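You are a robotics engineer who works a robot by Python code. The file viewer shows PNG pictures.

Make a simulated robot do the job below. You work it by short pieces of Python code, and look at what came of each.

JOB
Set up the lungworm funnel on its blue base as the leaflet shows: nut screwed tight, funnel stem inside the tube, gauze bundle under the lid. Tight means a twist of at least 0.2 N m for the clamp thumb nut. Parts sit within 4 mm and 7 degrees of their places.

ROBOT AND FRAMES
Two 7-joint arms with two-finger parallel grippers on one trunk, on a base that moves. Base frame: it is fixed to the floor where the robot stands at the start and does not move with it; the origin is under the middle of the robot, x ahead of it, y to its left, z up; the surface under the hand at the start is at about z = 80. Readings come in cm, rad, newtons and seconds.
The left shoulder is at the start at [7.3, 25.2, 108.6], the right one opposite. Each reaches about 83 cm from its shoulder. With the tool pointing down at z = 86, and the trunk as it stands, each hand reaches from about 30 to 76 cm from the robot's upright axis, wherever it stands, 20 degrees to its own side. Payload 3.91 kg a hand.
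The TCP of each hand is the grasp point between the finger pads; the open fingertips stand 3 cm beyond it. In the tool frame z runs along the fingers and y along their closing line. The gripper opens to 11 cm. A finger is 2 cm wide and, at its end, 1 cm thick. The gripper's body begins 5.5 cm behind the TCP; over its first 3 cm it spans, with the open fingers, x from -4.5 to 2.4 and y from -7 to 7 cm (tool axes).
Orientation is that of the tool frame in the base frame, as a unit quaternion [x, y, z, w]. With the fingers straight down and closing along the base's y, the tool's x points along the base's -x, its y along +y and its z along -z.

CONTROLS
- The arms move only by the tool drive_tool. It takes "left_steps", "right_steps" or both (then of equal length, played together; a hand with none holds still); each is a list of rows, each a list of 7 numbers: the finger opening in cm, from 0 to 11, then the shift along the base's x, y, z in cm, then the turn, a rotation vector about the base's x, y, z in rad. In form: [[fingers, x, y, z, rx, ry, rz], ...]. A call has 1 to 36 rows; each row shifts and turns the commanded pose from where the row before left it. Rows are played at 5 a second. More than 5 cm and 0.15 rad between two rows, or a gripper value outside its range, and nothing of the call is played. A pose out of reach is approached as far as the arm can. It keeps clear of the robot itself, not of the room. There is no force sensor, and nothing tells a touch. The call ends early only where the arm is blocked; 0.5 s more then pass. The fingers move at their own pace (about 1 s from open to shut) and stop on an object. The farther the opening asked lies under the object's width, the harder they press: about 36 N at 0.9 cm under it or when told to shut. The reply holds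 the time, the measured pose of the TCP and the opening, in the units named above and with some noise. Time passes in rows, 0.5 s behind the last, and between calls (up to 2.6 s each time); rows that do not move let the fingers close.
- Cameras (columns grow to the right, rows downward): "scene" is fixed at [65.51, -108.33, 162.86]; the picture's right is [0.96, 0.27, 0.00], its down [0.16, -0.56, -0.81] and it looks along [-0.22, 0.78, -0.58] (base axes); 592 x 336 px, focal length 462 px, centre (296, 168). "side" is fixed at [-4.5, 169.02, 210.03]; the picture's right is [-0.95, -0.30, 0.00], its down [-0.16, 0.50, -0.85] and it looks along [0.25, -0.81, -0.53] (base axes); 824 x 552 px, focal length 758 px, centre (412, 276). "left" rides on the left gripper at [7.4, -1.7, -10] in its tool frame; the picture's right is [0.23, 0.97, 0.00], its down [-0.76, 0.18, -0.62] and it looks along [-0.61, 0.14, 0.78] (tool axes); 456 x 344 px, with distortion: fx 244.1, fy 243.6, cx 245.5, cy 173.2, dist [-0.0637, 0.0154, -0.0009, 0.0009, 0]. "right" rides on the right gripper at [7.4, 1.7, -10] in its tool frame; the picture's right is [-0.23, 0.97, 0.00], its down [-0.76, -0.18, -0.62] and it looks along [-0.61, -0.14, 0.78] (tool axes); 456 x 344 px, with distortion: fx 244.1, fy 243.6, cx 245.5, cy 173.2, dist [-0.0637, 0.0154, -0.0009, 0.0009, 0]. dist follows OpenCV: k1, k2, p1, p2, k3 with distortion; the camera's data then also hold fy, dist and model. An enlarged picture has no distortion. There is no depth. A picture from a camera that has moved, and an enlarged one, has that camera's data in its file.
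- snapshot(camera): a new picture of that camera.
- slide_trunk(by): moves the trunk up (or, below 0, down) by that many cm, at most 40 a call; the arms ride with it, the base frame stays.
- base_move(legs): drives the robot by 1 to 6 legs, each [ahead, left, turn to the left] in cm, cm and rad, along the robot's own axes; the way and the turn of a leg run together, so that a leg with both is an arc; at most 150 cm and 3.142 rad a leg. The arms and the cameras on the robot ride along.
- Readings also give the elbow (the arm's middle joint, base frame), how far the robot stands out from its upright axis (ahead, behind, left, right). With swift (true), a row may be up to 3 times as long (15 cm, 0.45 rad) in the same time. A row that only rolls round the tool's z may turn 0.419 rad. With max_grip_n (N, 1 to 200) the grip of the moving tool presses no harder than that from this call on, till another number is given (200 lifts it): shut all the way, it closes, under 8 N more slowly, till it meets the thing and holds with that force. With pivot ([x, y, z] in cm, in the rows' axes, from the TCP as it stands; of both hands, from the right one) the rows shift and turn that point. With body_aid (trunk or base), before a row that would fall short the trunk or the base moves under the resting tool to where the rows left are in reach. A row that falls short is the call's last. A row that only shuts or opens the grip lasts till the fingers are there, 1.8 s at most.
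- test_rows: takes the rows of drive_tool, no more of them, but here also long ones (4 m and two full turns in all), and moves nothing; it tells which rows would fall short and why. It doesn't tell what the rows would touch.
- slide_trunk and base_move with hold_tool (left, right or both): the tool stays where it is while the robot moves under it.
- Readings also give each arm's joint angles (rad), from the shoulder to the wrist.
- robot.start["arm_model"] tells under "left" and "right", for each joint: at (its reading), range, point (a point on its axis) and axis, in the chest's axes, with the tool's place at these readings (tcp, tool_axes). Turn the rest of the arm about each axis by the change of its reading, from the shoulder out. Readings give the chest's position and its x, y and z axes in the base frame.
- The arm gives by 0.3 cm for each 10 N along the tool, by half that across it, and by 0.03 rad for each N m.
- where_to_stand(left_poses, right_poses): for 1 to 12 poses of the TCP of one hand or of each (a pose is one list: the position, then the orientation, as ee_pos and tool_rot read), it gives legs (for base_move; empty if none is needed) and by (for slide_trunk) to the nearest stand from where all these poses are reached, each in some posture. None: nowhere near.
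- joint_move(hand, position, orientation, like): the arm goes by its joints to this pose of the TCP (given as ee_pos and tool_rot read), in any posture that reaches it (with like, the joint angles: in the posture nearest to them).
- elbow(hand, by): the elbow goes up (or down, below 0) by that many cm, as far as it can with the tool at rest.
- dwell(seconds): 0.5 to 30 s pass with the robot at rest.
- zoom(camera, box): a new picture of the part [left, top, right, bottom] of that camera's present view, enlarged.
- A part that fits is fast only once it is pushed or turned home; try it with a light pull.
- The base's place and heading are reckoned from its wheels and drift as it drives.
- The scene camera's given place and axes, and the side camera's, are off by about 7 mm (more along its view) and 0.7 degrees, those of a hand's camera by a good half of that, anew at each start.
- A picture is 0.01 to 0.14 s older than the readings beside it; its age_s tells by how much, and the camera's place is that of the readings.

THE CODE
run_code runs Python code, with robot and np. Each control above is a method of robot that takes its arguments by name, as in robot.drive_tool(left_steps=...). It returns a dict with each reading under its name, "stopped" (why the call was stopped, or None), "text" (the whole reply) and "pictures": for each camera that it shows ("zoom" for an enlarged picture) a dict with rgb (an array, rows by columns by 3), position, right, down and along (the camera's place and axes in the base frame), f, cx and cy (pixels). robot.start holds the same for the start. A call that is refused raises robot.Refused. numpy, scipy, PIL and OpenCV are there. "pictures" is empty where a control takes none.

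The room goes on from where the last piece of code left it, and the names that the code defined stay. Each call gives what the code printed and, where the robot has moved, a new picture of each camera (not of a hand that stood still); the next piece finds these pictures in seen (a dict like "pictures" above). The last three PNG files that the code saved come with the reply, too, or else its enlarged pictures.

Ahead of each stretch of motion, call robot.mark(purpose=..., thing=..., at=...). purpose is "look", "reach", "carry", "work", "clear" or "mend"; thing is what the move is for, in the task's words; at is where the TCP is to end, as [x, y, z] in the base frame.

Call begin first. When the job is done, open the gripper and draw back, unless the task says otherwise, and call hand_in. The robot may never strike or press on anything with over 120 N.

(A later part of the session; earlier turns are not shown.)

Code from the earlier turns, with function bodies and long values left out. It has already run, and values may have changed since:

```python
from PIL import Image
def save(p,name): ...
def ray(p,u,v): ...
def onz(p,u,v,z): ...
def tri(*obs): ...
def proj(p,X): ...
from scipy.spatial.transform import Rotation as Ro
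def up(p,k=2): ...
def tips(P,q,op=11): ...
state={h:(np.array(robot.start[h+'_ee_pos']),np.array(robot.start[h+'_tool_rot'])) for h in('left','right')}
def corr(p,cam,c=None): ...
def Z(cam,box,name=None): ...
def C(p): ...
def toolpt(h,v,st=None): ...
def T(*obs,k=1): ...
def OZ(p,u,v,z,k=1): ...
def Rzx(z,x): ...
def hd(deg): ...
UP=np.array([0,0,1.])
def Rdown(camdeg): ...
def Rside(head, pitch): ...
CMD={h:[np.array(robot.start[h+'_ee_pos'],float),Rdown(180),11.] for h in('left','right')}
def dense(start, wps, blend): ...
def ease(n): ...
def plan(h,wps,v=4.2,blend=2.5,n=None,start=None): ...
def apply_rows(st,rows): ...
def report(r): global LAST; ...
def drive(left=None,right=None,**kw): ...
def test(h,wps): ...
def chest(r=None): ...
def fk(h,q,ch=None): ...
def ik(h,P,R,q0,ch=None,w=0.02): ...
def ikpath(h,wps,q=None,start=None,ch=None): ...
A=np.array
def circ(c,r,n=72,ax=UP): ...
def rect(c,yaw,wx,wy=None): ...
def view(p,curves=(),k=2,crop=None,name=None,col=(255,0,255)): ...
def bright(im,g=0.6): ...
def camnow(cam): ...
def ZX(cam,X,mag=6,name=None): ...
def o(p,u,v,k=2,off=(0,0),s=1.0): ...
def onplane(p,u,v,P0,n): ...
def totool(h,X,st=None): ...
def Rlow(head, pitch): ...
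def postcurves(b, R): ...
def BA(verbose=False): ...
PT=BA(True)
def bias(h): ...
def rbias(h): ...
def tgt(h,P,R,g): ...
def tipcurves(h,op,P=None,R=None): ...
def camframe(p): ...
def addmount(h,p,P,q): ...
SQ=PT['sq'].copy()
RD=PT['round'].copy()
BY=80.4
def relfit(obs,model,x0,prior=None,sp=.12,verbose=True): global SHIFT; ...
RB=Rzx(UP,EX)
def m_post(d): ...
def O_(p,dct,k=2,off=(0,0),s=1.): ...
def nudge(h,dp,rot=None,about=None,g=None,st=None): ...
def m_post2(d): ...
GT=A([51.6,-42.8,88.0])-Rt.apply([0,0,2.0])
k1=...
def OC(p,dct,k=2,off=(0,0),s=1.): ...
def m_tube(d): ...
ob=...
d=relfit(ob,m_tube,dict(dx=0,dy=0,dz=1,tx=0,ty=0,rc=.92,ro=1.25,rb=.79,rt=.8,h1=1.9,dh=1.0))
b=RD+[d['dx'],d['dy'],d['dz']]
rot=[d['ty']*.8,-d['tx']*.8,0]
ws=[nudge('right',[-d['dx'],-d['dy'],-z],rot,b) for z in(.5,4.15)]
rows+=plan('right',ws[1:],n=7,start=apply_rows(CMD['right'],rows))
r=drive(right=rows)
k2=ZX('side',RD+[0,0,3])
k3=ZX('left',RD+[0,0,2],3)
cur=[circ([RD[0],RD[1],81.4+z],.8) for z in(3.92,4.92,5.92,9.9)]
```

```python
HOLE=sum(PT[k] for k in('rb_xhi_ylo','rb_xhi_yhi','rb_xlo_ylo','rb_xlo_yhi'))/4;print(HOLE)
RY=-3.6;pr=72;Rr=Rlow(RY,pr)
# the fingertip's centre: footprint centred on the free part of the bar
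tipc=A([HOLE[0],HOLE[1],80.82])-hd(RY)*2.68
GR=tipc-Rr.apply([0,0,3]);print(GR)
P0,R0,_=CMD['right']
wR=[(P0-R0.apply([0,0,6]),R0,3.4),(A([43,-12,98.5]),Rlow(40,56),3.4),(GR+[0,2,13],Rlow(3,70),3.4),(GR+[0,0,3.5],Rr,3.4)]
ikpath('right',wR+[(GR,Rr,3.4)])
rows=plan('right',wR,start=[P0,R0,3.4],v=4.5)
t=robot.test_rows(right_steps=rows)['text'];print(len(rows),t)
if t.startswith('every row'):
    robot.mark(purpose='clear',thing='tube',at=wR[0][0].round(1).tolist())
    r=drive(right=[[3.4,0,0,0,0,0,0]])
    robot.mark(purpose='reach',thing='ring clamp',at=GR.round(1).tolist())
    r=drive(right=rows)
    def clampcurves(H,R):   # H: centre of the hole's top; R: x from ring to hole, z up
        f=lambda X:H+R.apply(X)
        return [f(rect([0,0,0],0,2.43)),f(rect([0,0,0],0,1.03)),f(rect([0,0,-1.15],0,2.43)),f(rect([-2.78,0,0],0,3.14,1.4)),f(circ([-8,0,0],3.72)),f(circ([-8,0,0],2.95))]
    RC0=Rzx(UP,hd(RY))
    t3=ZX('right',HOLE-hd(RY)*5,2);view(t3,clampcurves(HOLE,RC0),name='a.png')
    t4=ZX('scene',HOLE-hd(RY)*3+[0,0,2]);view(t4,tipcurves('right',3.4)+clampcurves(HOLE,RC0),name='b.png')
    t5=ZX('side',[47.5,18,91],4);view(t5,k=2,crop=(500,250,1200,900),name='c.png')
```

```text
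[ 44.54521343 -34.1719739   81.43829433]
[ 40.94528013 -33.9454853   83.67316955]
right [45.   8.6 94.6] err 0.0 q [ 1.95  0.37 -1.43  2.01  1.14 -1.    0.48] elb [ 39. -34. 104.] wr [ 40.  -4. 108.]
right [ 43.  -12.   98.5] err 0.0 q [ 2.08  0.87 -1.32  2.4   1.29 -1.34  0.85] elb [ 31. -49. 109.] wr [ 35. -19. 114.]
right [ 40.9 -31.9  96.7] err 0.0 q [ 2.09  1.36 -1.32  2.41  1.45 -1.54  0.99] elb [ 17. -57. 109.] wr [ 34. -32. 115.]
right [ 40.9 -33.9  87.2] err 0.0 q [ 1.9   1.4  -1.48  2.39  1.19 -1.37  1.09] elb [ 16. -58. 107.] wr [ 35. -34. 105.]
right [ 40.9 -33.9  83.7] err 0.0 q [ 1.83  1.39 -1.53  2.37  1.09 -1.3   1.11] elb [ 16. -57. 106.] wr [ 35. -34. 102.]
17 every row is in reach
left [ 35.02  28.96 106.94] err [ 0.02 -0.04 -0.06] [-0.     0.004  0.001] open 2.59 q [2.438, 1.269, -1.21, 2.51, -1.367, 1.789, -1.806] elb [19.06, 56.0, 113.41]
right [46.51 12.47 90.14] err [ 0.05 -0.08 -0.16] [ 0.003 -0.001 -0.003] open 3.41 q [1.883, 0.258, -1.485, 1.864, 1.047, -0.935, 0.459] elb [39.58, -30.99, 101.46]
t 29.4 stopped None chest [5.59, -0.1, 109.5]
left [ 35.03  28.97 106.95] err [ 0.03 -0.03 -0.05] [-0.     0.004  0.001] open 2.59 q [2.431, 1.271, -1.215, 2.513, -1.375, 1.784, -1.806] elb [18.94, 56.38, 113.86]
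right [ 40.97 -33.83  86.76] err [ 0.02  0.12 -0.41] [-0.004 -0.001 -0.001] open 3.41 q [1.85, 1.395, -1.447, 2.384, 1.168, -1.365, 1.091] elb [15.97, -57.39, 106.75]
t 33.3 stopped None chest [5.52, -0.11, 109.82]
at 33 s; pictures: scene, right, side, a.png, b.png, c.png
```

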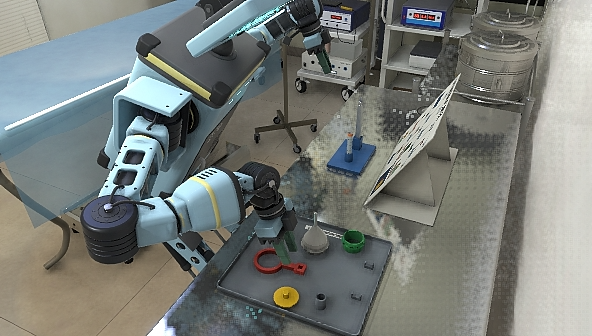

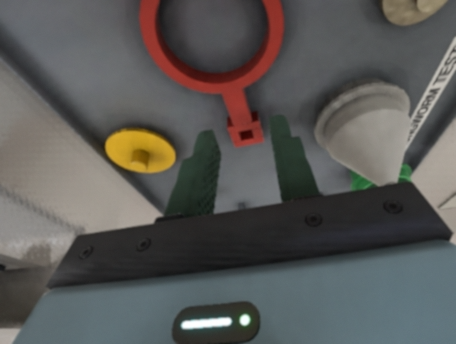

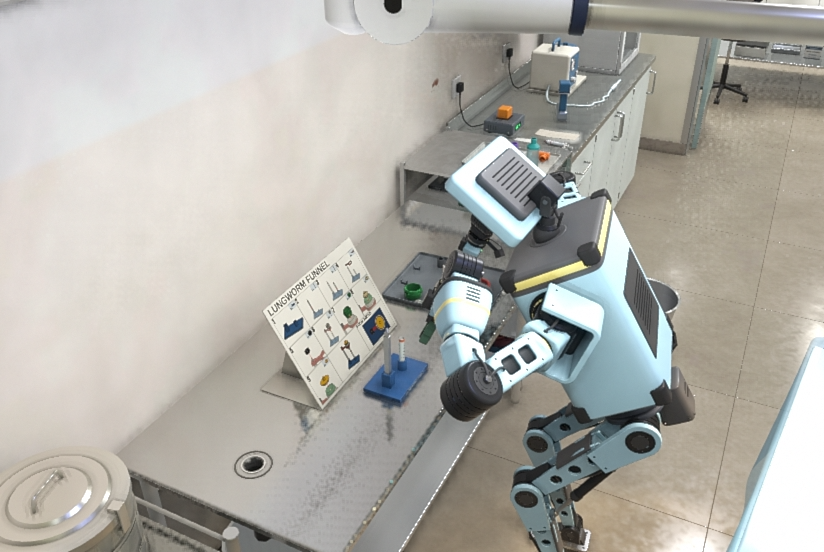

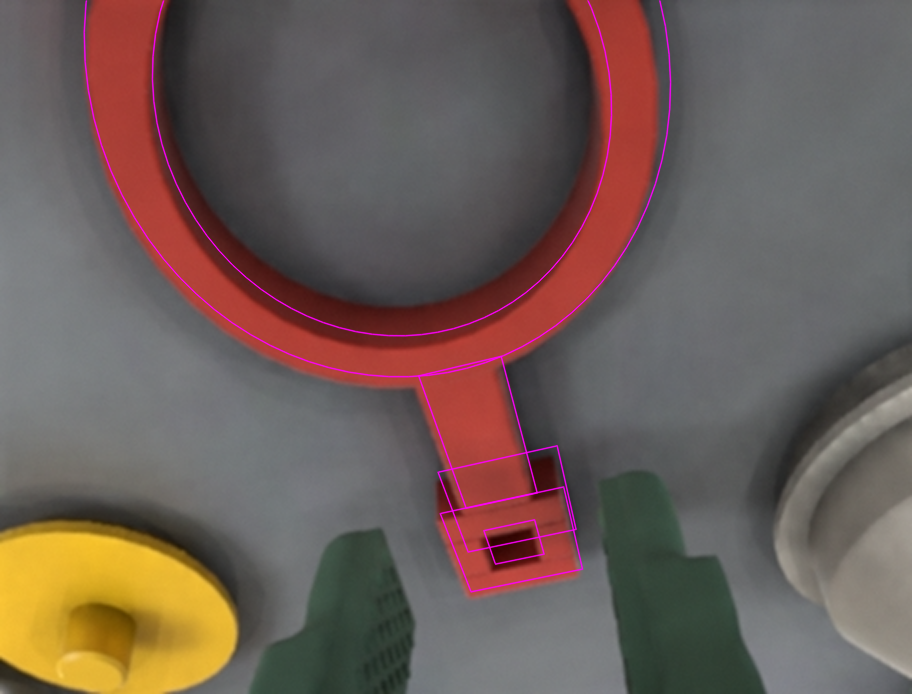

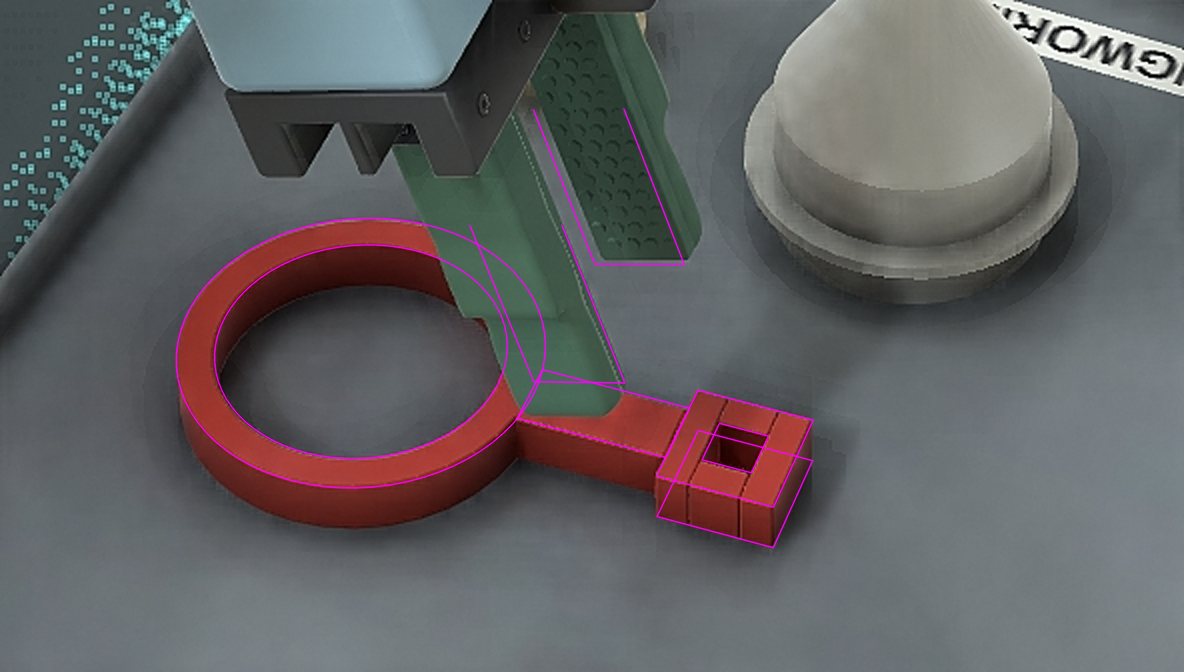

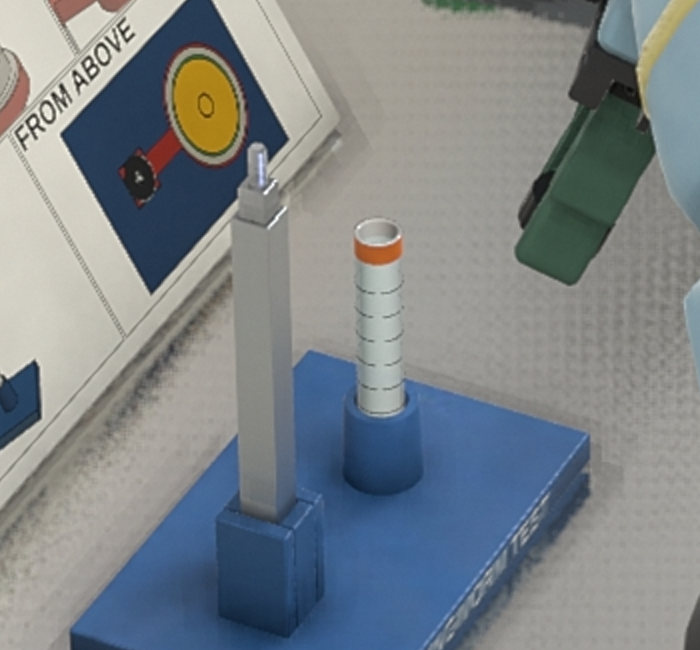

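```python
t6=ZX('right',HOLE-hd(RY)*1.5,5);view(t6,name='a.png')
def locate(h,obs,model=None,x0={},prior=None):
    p=obs[0][0][0]
    d=relfit(obs,model or (lambda d:PT),x0,prior,sp=.3,verbose=True)
    cam=C(p)['position']-SHIFT[h];P=state[h][0]+cam-C(camnow(h))['position']
    print('true TCP',P.round(2),'reading',state[h][0],'cmd',CMD[h][0].round(2));return P
ob=OC(t3,dict(ro=[(87,100),(130,222),(230,335),(330,380),(560,322),(630,228),(658,100)],ri=[(160,100),(200,238),(300,326),(400,347),(500,322),(575,230),(598,110)]),s=1.5)
ob+=O_(t3,dict(rb_xhi_ylo=(468,598),rb_xhi_yhi=(580,574),rb_xlo_ylo=(437,521),rb_xlo_yhi=(561,494),barj_lo=(417,386),barj_hi=(500,366)),s=1)
def m_(d):
    c=HOLE-hd(RY)*8
    return dict(PT,ro=circ(c,d['ro']),ri=circ(c,d['ri']))
Ptrue=locate('right',ob,m_,dict(ro=3.7,ri=2.95),dict(ro=.03,ri=.03))
```

```text
{'ro': (3.697, 0.018), 'ri': (2.919, 0.016)}
cam shifts {'right': [0.22, -0.13, -0.04]}
[('ri', 'ro', [-2.1]), ('ri', 'ro', [-0.5]), ('ri', 'ro', [-1.2]), ('ri', 'ro', [-1.0]), ('ri', 'ro', [2.3]), ('ri', 'ro', [2.4]), ('ri', 'ro', [0.9]), ('ri', 'ri', [1.8]), ('ri', 'ri', [-0.2]), ('ri', 'ri', [-0.9]), ('ri', 'ri', [-0.7]), ('ri', 'ri', [-2.1]), ('ri', 'ri', [1.9]), ('ri', 'ri', [1.4]), ('ri', 'rb_xhi_ylo', [-0.3, -0.1]), ('ri', 'rb_xhi_yhi', [-0.8, 0.5]), ('ri', 'rb_xlo_ylo', [-0.0, -0.4]), ('ri', 'rb_xlo_yhi', [-0.9, 0.3]), ('ri', 'barj_lo', [-1.1, -0.1]), ('ri', 'barj_hi', [-1.8, 0.8])]
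true TCP [ 40.86 -33.62  87.  ] reading [ 40.97 -33.83  86.76] cmd [ 40.95 -33.95  87.17]
at 33 s; pictures: a.png
```

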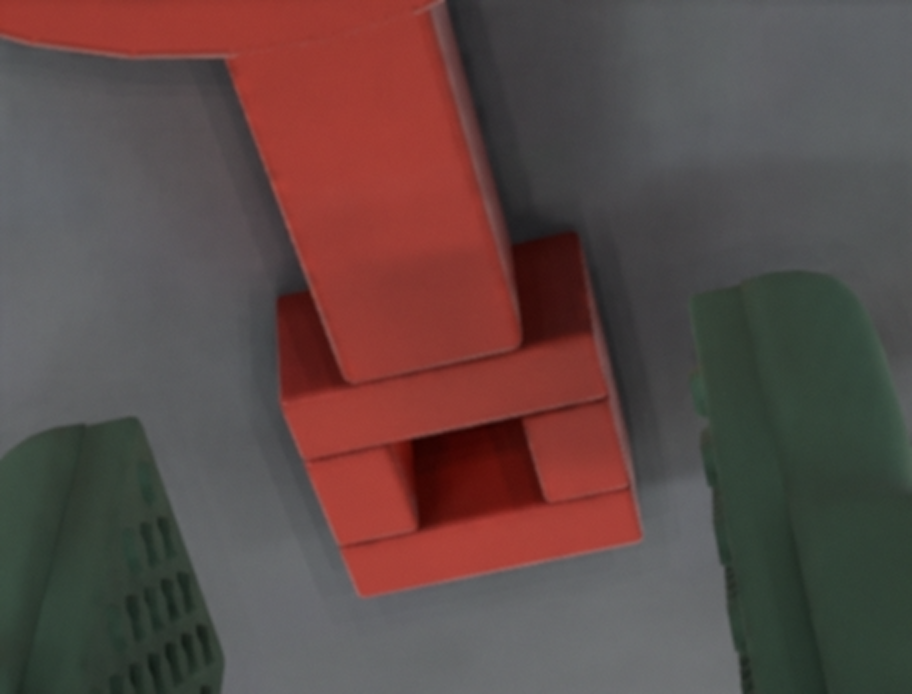

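```python
robot.mark(purpose='reach',thing='ring clamp',at=GR.round(1).tolist())
r=drive(right=plan('right',[nudge('right',[0,-.2,-3.3])],n=5))
r=drive(right=[[0,0,0,0,0,0,0]],max_grip_n=200)
c1=ZX('right',HOLE-hd(RY)*1.0,5);view(c1,name='a.png')
c2=ZX('scene',HOLE-hd(RY)*3+[0,0,2]);view(c2,clampcurves(HOLE,RC0),name='b.png')
c3=ZX('right',HOLE-hd(RY)*6,1.6);view(c3,clampcurves(HOLE,RC0),name='c.png')
```

```text
left [ 35.03  28.96 106.95] err [ 0.03 -0.04 -0.05] [-0.     0.004  0.001] open 2.59 q [2.431, 1.271, -1.215, 2.513, -1.374, 1.784, -1.806] elb [18.94, 56.38, 113.86]
right [ 41.08 -34.06  83.67] err [ 0.13  0.09 -0.2 ] [-0.002 -0.001 -0.002] open 3.41 q [1.775, 1.388, -1.484, 2.361, 1.077, -1.299, 1.105] elb [15.88, -57.37, 106.31]
t 34.7 stopped None chest [5.52, -0.11, 109.81]
left [ 35.03  28.97 106.94] err [ 0.03 -0.03 -0.06] [-0.     0.004  0.001] open 2.59 q [2.431, 1.271, -1.215, 2.513, -1.374, 1.784, -1.806] elb [18.94, 56.38, 113.86]
right [ 41.07 -34.06  83.66] err [ 0.12  0.09 -0.21] [-0.002  0.001 -0.002] open 1.31 q [1.775, 1.388, -1.484, 2.361, 1.077, -1.299, 1.105] elb [15.88, -57.37, 106.31]
t 35.2 stopped None chest [5.52, -0.11, 109.81]
at 35 s; pictures: scene, right, side, a.png, b.png, c.png
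```

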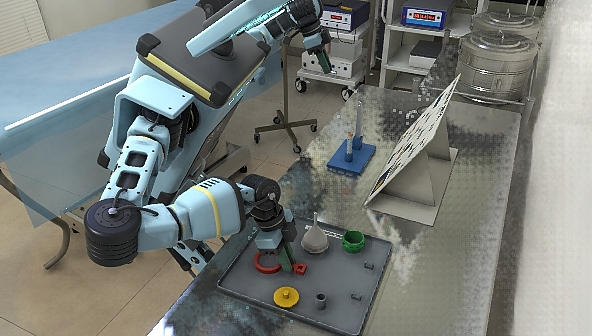

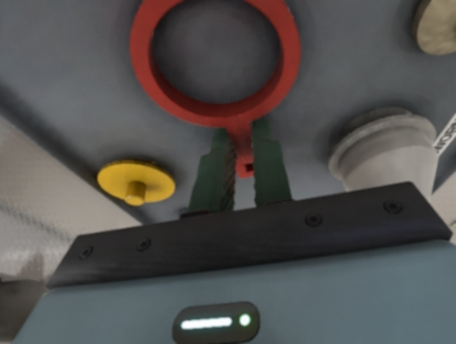

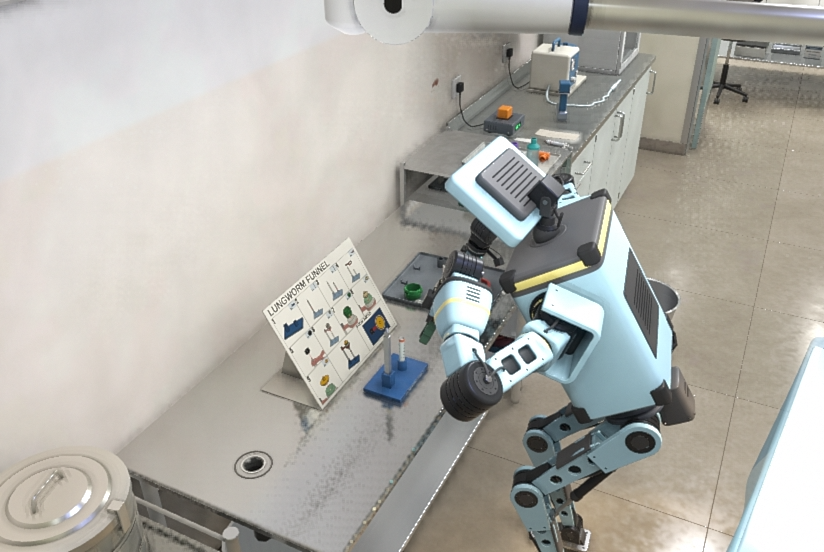

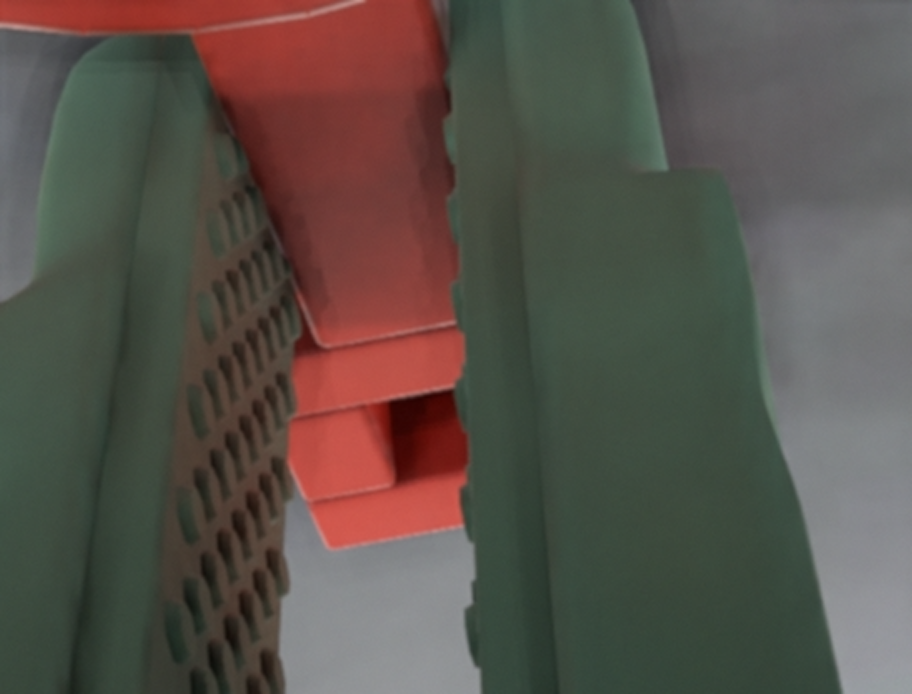

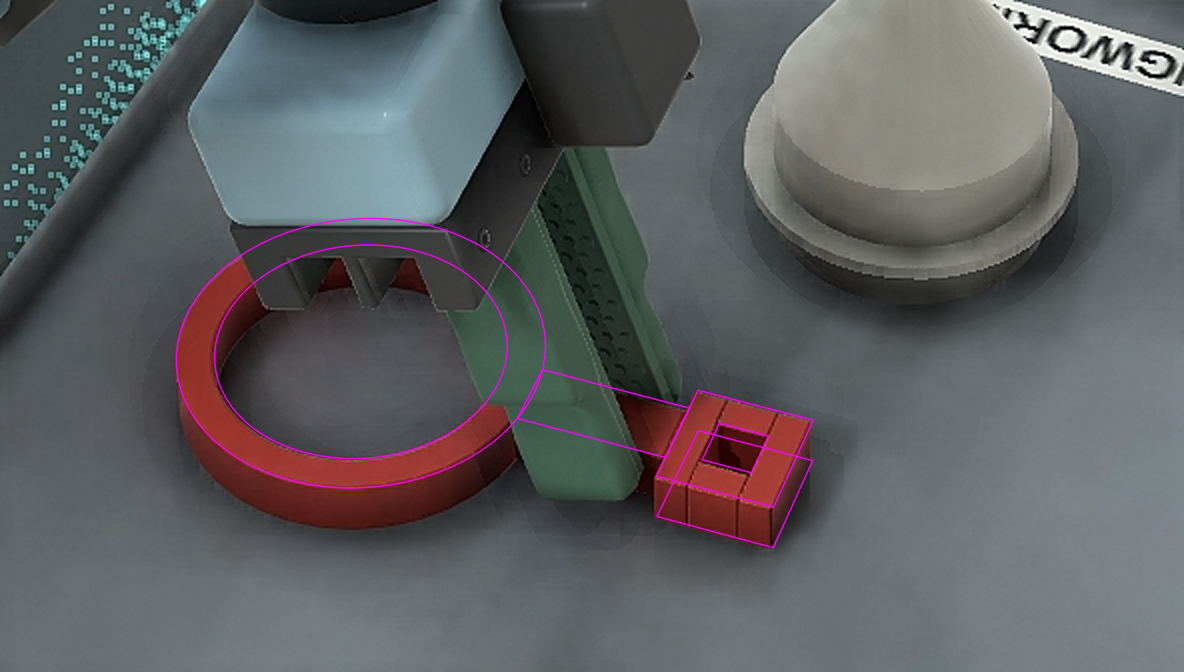

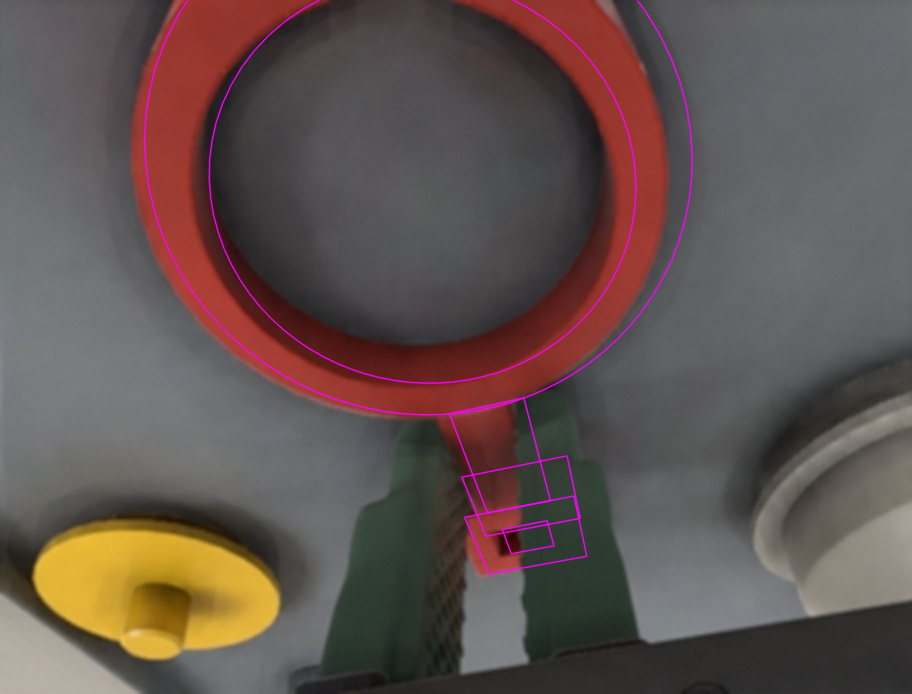

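```python
X=A([SQ[0],SQ[1],98.5])
k6=ZX('left',X,6);k7=ZX('side',X);k8=ZX('scene',X)
Image.fromarray(bright(view(k6),.7)).save('a.png');view(k7,k=5,crop=(1660,1000,2460,1700),name='b.png');view(k8,k=5,crop=(1080,490,1880,1190),name='c.png')
Rrp=Rlow(BY,pr);off=GR-HOLE
PH=A([SQ[0],SQ[1],101.75])+Ro.from_rotvec([0,0,np.radians(BY-RY)]).apply(off)
P0,R0,_=CMD['right']
wR=[(P0+[0,0,15],R0,0),(A([44,-10,104]),Rlow(40,pr),0),(PH+[-.5,-4,1.2],Rrp,0),(PH,Rrp,0)]
ikpath('right',wR+[(PH-[0,0,3.3],Rrp,0)])
rows=plan('right',wR,v=4.3);print(len(rows),robot.test_rows(right_steps=rows)['text'])
```

```text
right [ 40.9 -34.1  98.9] err 0.0 q [ 2.08  1.37 -1.24  2.35  1.52 -1.63  1.03] elb [ 17. -57. 110.] wr [ 35. -34. 117.]
right [ 44 -10 104] err 0.0 q [ 2.2   0.64 -1.24  2.11  1.62 -1.64  0.79] elb [ 35. -43. 113.] wr [ 40. -14. 122.]
right [ 47.1  14.4 105.2] err 0.0 q [ 2.23 -0.07 -1.28  1.36  1.62 -1.56  0.05] elb [ 40. -20. 114.] wr [ 46.   9. 123.]
right [ 47.6  18.4 104. ] err 0.0 q [ 2.23 -0.19 -1.3   1.2   1.6  -1.53  0.01] elb [ 39. -16. 114.] wr [ 47.  13. 122.]
right [ 47.6  18.4 100.7] err 0.0 q [ 2.18 -0.18 -1.34  1.24  1.56 -1.48  0.02] elb [ 39. -17. 112.] wr [ 47.  13. 119.]
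19 every row is in reach
at 35 s; pictures: scene, side, a.png, b.png, c.png
```

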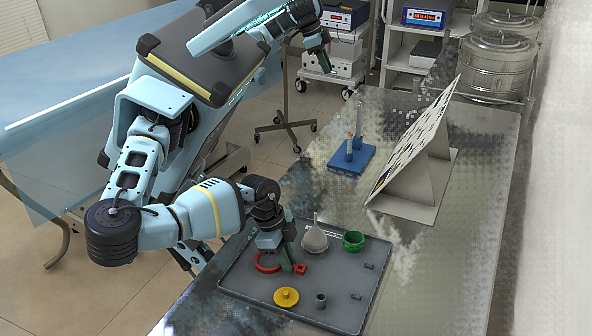

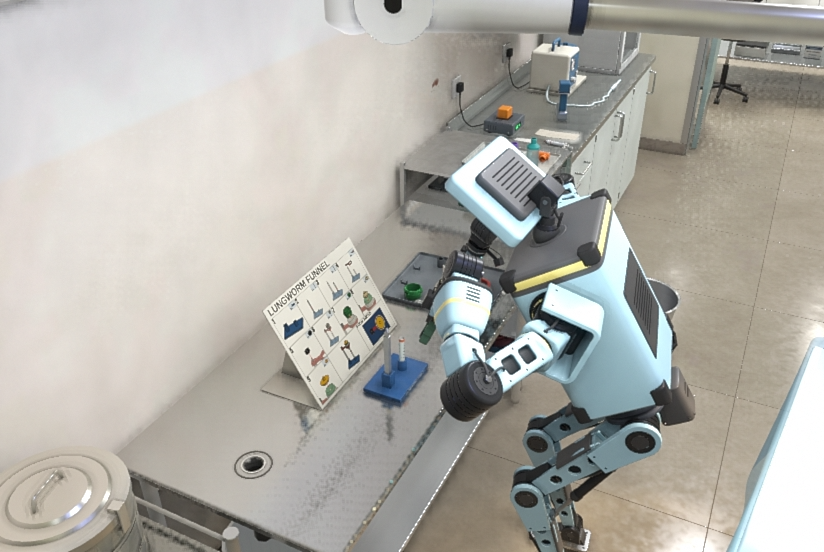

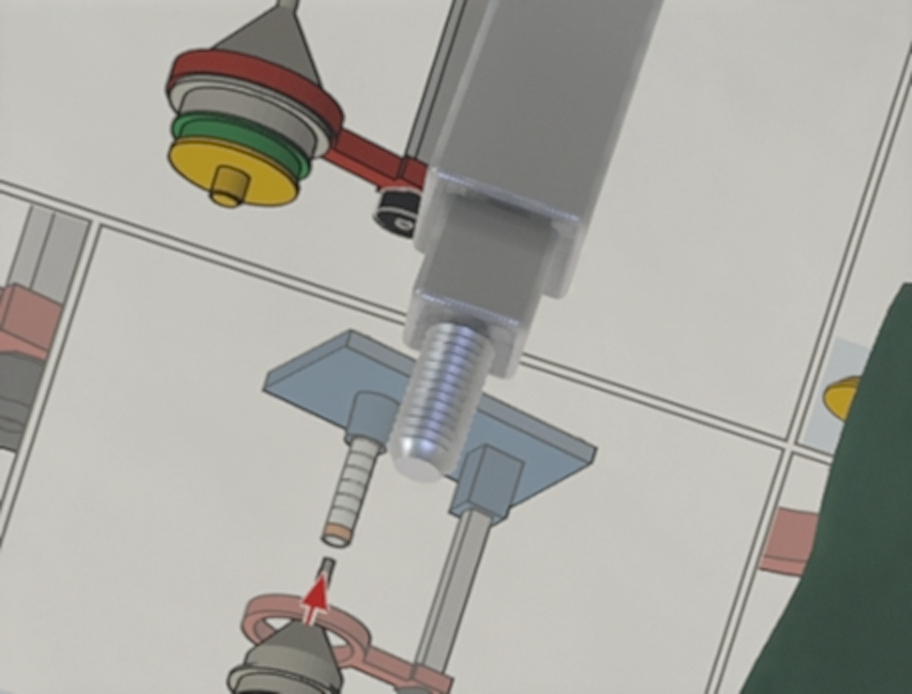

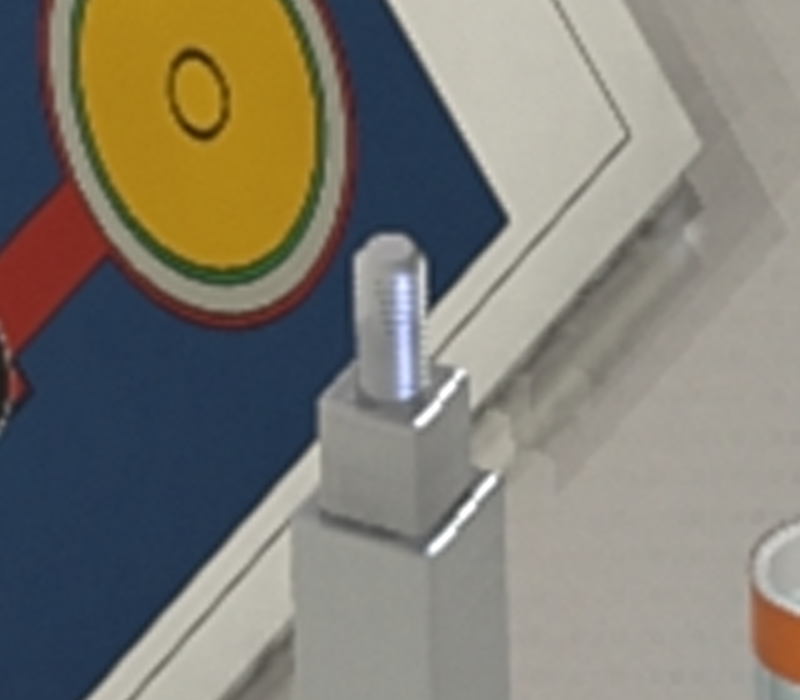

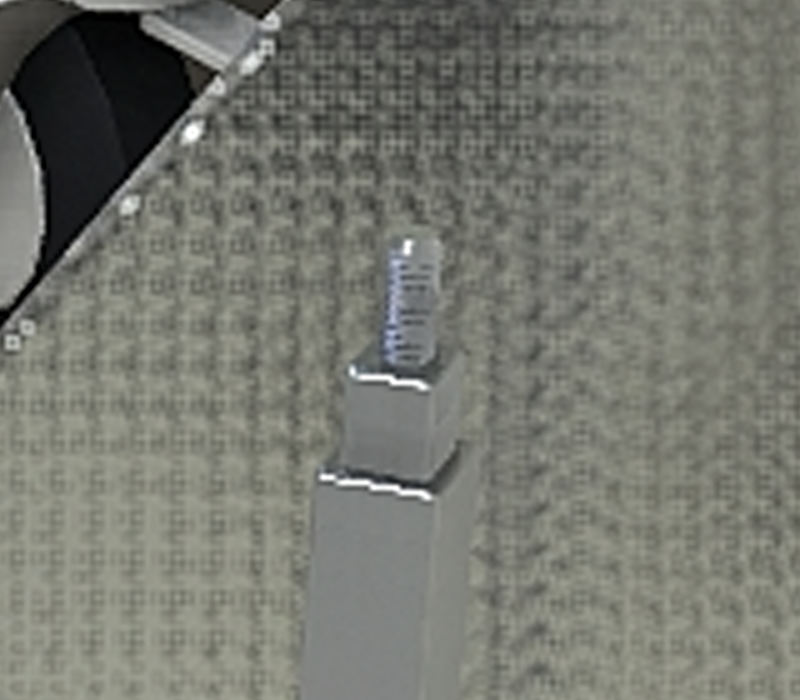

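```python
def topmodel(c,yaw):   # c: centre of the shoulder
    M={};R=Rzx(UP,hd(BY-90+yaw))
    for i,a_ in((1,'H'),(-1,'L')):
        for j,b_ in((1,'H'),(-1,'L')):
            M['s'+a_+b_]=c+R.apply([i*.674,j*.674,0]);M['t'+a_+b_]=c+R.apply([i*.48,j*.48,1.13]);M['u'+a_+b_]=c+R.apply([i*.48,j*.48,0])
            M['e'+a_+b_]=A([M['s'+a_+b_],M['s'+a_+b_]-[0,0,6]])
    M['stud']=c+[0,0,2.567];return M
obTop=O_(k6,dict(sLL=(430,167),sLH=(590,221),sHH=(565,300),sHL=(413,246),tLL=(414,288),tLH=(529,327),tHL=(402,342),tHH=(514,380),stud=(417,469)),s=1.5)
obTop+=O_(k7,dict(sHH=(291,514),sLH=(430,554),sLL=(503,470),tHH=(317,397),tLH=(417,427),tLL=(468,368),stud=(389,245)),5,(1660,1000),.6)
obTop+=O_(k8,dict(sLL=(317,475),sHL=(433,497),tLL=(348,371),tHL=(429,387),stud=(414,242)),5,(1080,490),.6)
d=relfit(obTop,lambda d:topmodel(A([d['x'],d['y'],d['z']]),d['yaw']),dict(x=48.2,y=21.9,z=97.35,yaw=0),sp=.08,verbose=False);print(SHIFT)
TOP=A([d['x'],d['y'],d['z']]);TYAW=d['yaw']
PH=A([TOP[0],TOP[1],TOP[2]+2.57+.6+1.15])+Ro.from_rotvec([0,0,np.radians(BY-RY)]).apply(off+[0,0,-.1])
wR=[(P0+[0,0,15],R0,0),(A([44,-10,104]),Rlow(40,pr),0),(PH+[-.5,-4,1.2],Rrp,0),(PH,Rrp,0)]
robot.mark(purpose='carry',thing='ring clamp',at=PH.round(1).tolist())
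r=drive(right=plan('right',wR,v=4.3))
X=TOP+[0,0,2.5]
m1=ZX('left',X,4);m2=ZX('side',X);m3=ZX('right',X,4)
Image.fromarray(bright(view(m1),.7)).save('a.png');view(m2,k=4,crop=(1148,704,2148,1504),name='b.png');Image.fromarray(bright(view(m3),.7)).save('c.png')
```

```text
{'x': (48.198, 0.057), 'y': (22.043, 0.066), 'z': (97.333, 0.056), 'yaw': (0.036, 0.589)}
{'left': array([-0.0088905 ,  0.07998664, -0.0206852 ]), 'scene': array([-0.05827326, -0.03157312, -0.06967876]), 'side': array([ 0.06716388, -0.04841382,  0.0903641 ])}
left [ 35.04  28.97 106.93] err [ 0.04 -0.03 -0.07] [-0.     0.004  0.001] open 2.59 q [2.435, 1.271, -1.213, 2.512, -1.372, 1.785, -1.806] elb [18.94, 56.38, 113.86]
right [ 47.78  18.45 103.7 ] err [ 0.18 -0.04 -0.09] [ 0.002 -0.005  0.   ] open 1.3 q [2.238, -0.185, -1.318, 1.206, 1.607, -1.515, 0.009] elb [39.35, -16.05, 113.68]
t 39.4 stopped None chest [5.57, 0.03, 109.78]
at 39 s; pictures: scene, right, side, a.png, b.png, c.png
```

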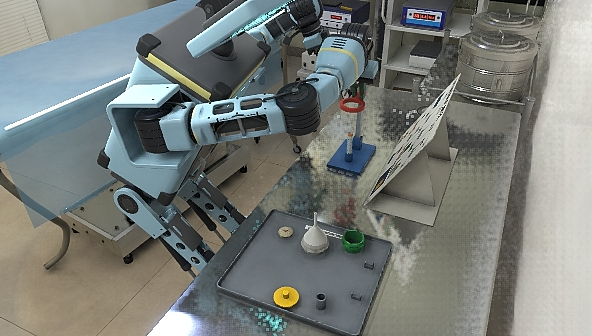

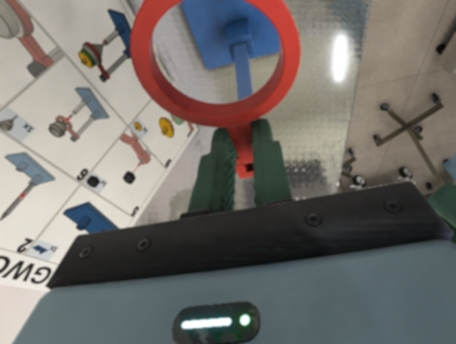

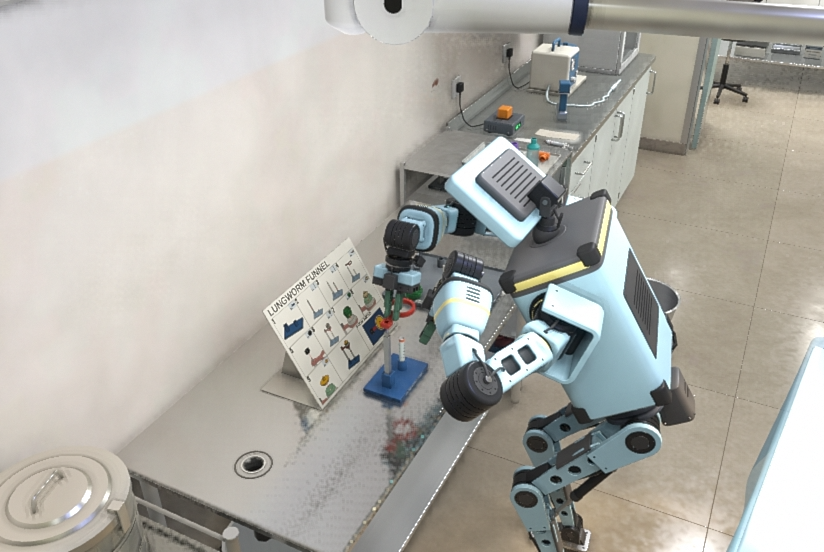

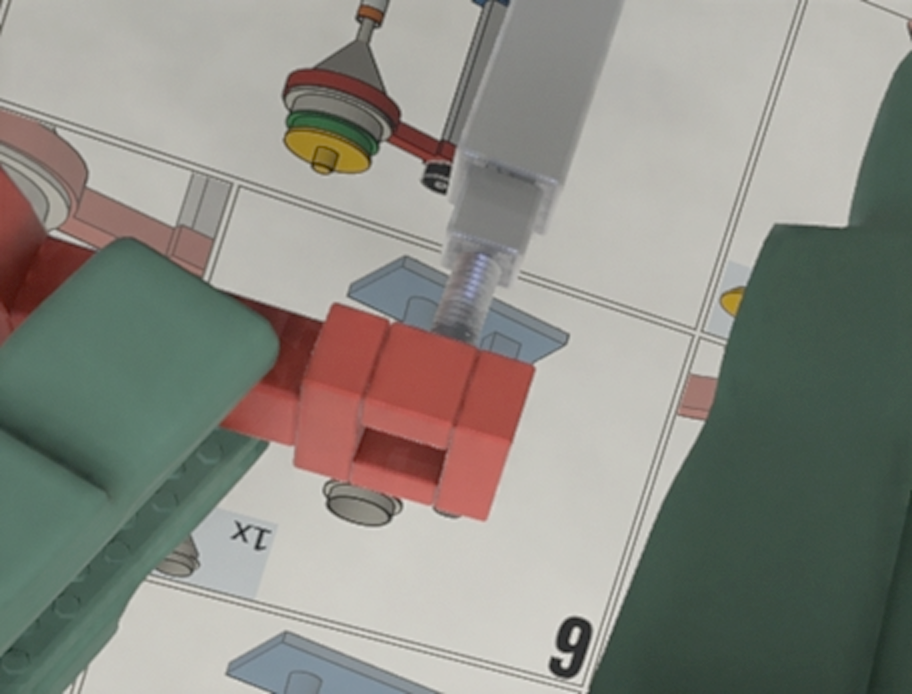

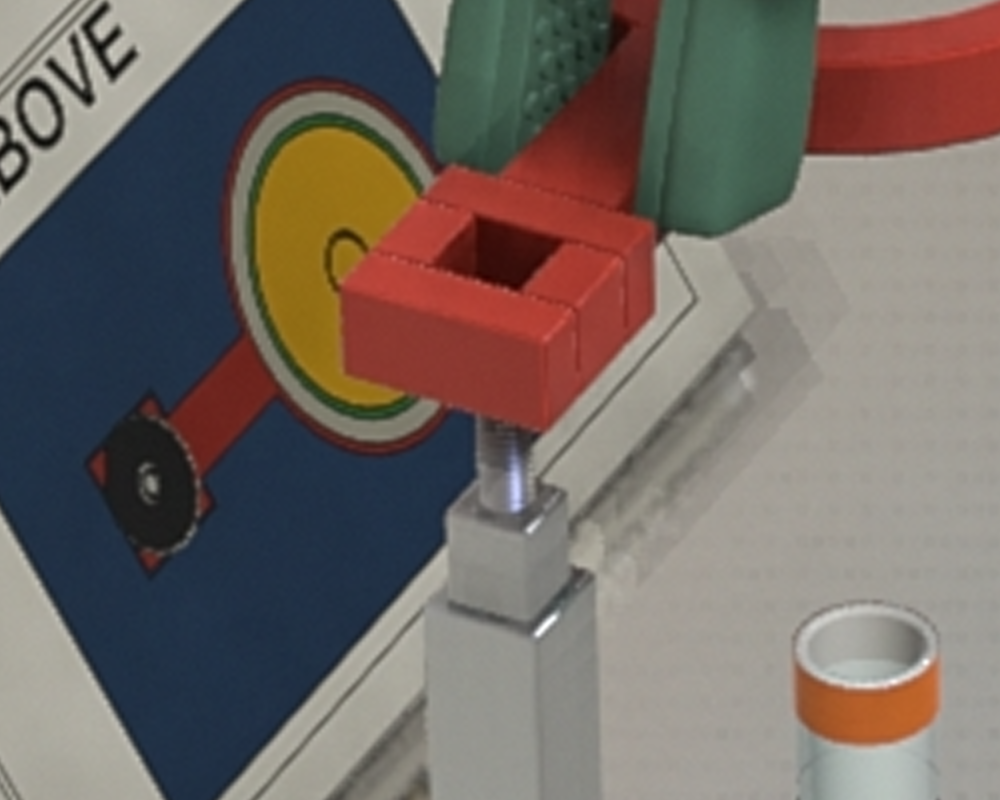

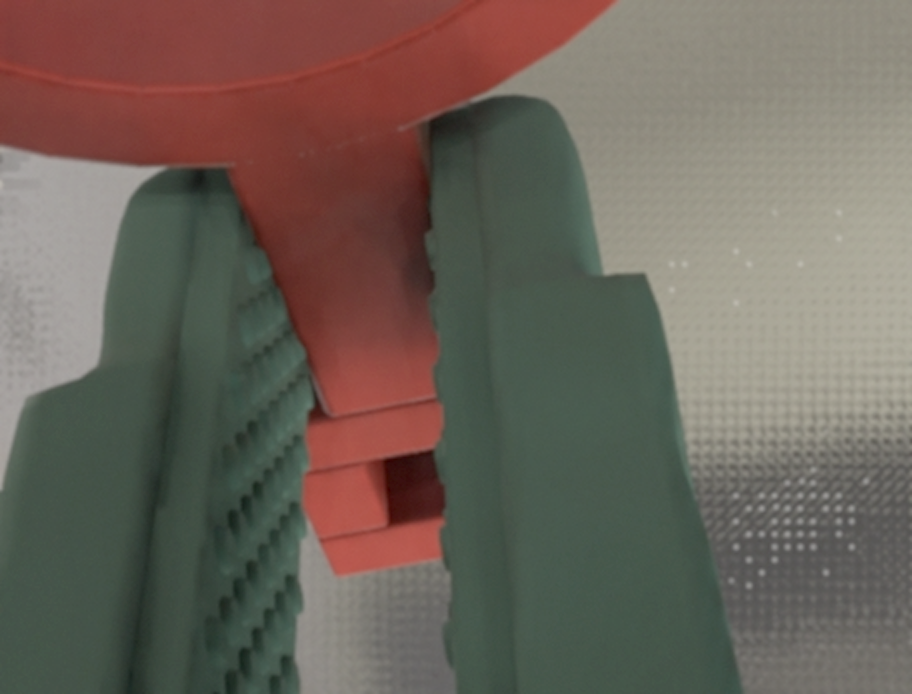

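```python
def clampmodel(d):
    M=topmodel(TOP,TYAW);R=RB*Ro.from_rotvec(np.radians([d['rx'],d['ry'],d['yaw']]));b=TOP+RB.apply([d['dx'],d['dy'],d['dz']])  # b: centre of the hole's lower edge
    for i,a_ in((1,'H'),(-1,'L')):
        for j,b_ in((1,'H'),(-1,'L')):
            M['B'+a_+b_]=b+R.apply([i*d['w']/2,j*d['w']/2,0]);M['T'+a_+b_]=b+R.apply([i*d['w']/2,j*d['w']/2,d['t']]);M['h'+a_+b_]=b+R.apply([i*d['hw']/2,j*d['hw']/2,d['t']])
    ax=R.apply(UP)
    M['ro']=circ(b+R.apply([0,-8,d['t']]),3.70,ax=ax);M['ri']=circ(b+R.apply([0,-8,d['t']]),2.92,ax=ax);M['rb']=circ(b+R.apply([0,-8,0]),3.70,ax=ax)
    return M
ob=O_(m1,dict(BLL=(333,302),BLH=(536,366),THL=(293,466),THH=(485,522),hLL=(364,425),hLH=(447,451),hHL=(352,462),hHH=(438,487),sLL=(458,149),sLH=(562,183),sHH=(544,236),tLL=(449,228),tLH=(524,255),tHL=(441,264),tHH=(511,287)))
ob+=O_(m2,dict(THH=(341,288),TLH=(546,342),TLL=(655,222),THL=(452,165),BHH=(343,374),BLH=(547,431),BLL=(656,305),hHH=(434,265),hLH=(521,290),hLL=(563,238),hHL=(474,212),sHH=(427,604),sLH=(535,637),sLL=(594,571),tHH=(447,511),tLH=(526,536),tLL=(567,489)),4,(1148,704),.5)
d=relfit(ob,clampmodel,dict(dx=0,dy=0,dz=3.1,rx=0,ry=0,yaw=0,w=2.43,t=1.15,hw=1.03));dcl=d
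M=clampmodel(d)
m4=ZX('scene',TOP+[0,-5,3]);m5=ZX('side',TOP+[0,-5,3])
view(m4,[M[k]+SHIFT.get('scene',0) for k in('ro','ri','rb')],k=4,crop=(700,300,1700,1100),name='a.png');view(m5,[M[k]+SHIFT['side'] for k in('ro','ri','rb')],k=3,crop=(736,428,1736,1228),name='b.png')
```

```text
{'dx': (0.094, 0.016), 'dy': (-0.149, 0.014), 'dz': (3.06, 0.018), 'rx': (-0.501, 0.397), 'ry': (0.094, 0.392), 'yaw': (0.185, 0.328), 'w': (2.416, 0.012), 't': (1.128, 0.014), 'hw': (1.023, 0.014)}
cam shifts {'left': [0.04, 0.06, -0.03], 'side': [0.06, -0.06, 0.06]}
[('le', 'BLL', [-0.4, 0.6]), ('le', 'BLH', [0.1, 0.2]), ('le', 'THL', [0.1, 0.9]), ('le', 'THH', [0.9, -0.3]), ('le', 'hLL', [-1.7, 0.2]), ('le', 'hLH', [0.2, -0.3]), ('le', 'hHL', [1.2, -0.6]), ('le', 'hHH', [0.1, -1.3]), ('le', 'sLL', [0.2, -1.1]), ('le', 'sLH', [0.1, 0.2]), ('le', 'sHH', [1.0, -0.1]), ('le', 'tLL', [-0.8, 0.0]), ('le', 'tLH', [-0.6, -0.7]), ('le', 'tHL', [-1.0, 0.8]), ('le', 'tHH', [0.6, 1.4]), ('si', 'THH', [-0.1, -0.9]), ('si', 'TLH', [-0.1, 0.1]), ('si', 'TLL', [-0.2, -0.4]), ('si', 'THL', [-0.4, -0.4]), ('si', 'BHH', [0.4, -0.4]), ('si', 'BLH', [0.5, -0.1]), ('si', 'BLL', [0.3, 0.8]), ('si', 'hHH', [-0.7, 0.2]), ('si', 'hLH', [-0.8, 0.1]), ('si', 'hLL', [0.2, 0.2]), ('si', 'hHL', [0.9, 0.6]), ('si', 'sHH', [-0.9, 0.2]), ('si', 'sLH', [0.3, 0.2]), ('si', 'sLL', [0.6, -0.2]), ('si', 'tHH', [-0.4, 0.4]), ('si', 'tLH', [-0.0, 0.0]), ('si', 'tLL', [0.5, -0.3])]
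at 39 s; pictures: a.png, b.png
```

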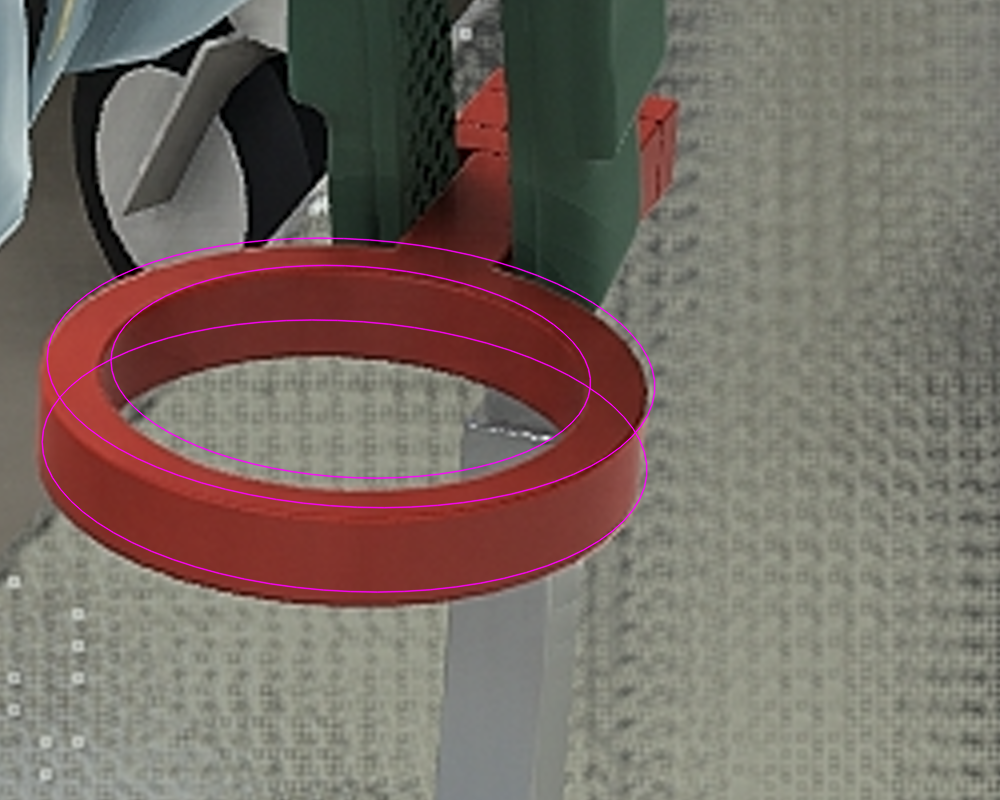

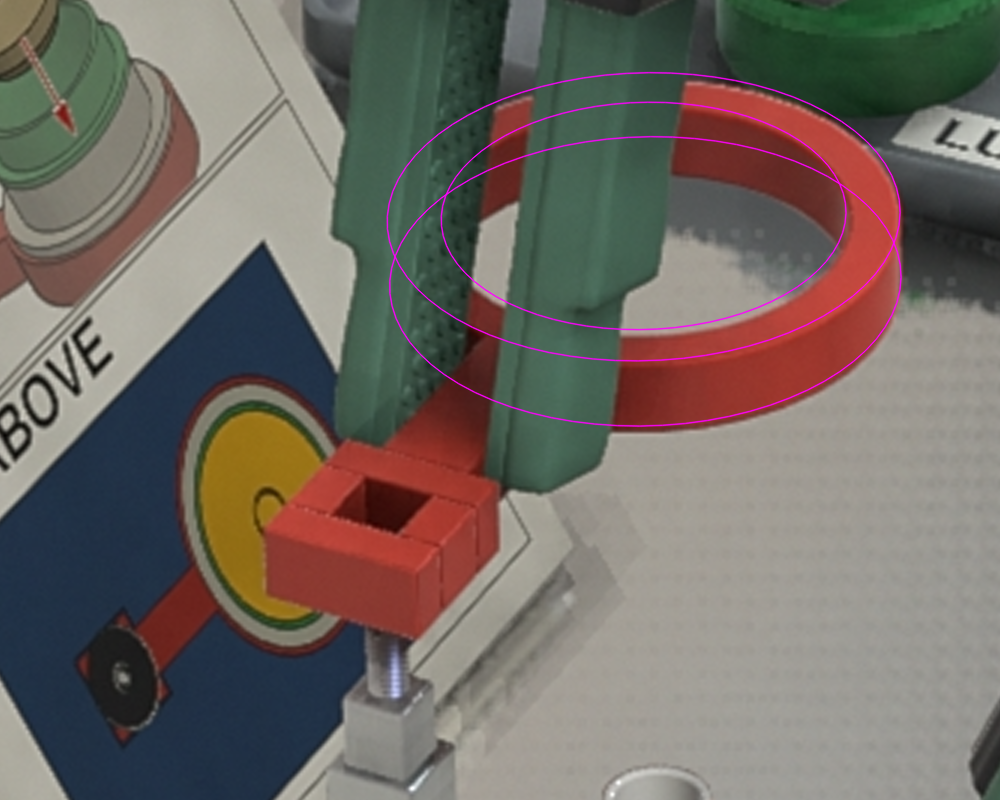

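```python
b=TOP+RB.apply([d['dx'],d['dy'],d['dz']]);sh=RB.apply([-d['dx'],-d['dy'],0]);rot=RB.apply(np.radians([-.3,0,0]))
ws=[nudge('right',sh-[0,0,z],rot,b) for z in(.35,1.72)]
rows=plan('right',ws[:1],n=1);rows+=plan('right',ws[1:],n=3,start=apply_rows(CMD['right'],rows))
robot.mark(purpose='carry',thing='ring clamp',at=ws[-1][0].round(1).tolist())
r=drive(right=rows)
X=TOP+[0,0,1.2]
m1=ZX('left',X,6);m2=ZX('side',X);m3=ZX('right',X+[0,0,1],6)
Image.fromarray(bright(view(m1),.7)).save('a.png');view(m2,k=5,crop=(1560,980,2560,1780),name='b.png');Image.fromarray(bright(view(m3),.7)).save('c.png')
```

```text
left [ 35.03  28.97 106.94] err [ 0.03 -0.03 -0.06] [-0.     0.004  0.001] open 2.59 q [2.435, 1.271, -1.213, 2.512, -1.372, 1.785, -1.806] elb [18.94, 56.38, 113.86]
right [ 47.46  18.88 102.19] err [-0.07  0.21  0.1 ] [-0.001 -0.002 -0.   ] open 1.3 q [2.213, -0.192, -1.335, 1.213, 1.59, -1.499, 0.016] elb [38.9, -16.11, 112.55]
t 40.4 stopped None chest [5.56, 0.03, 109.78]
at 40 s; pictures: scene, right, side, a.png, b.png, c.png
```

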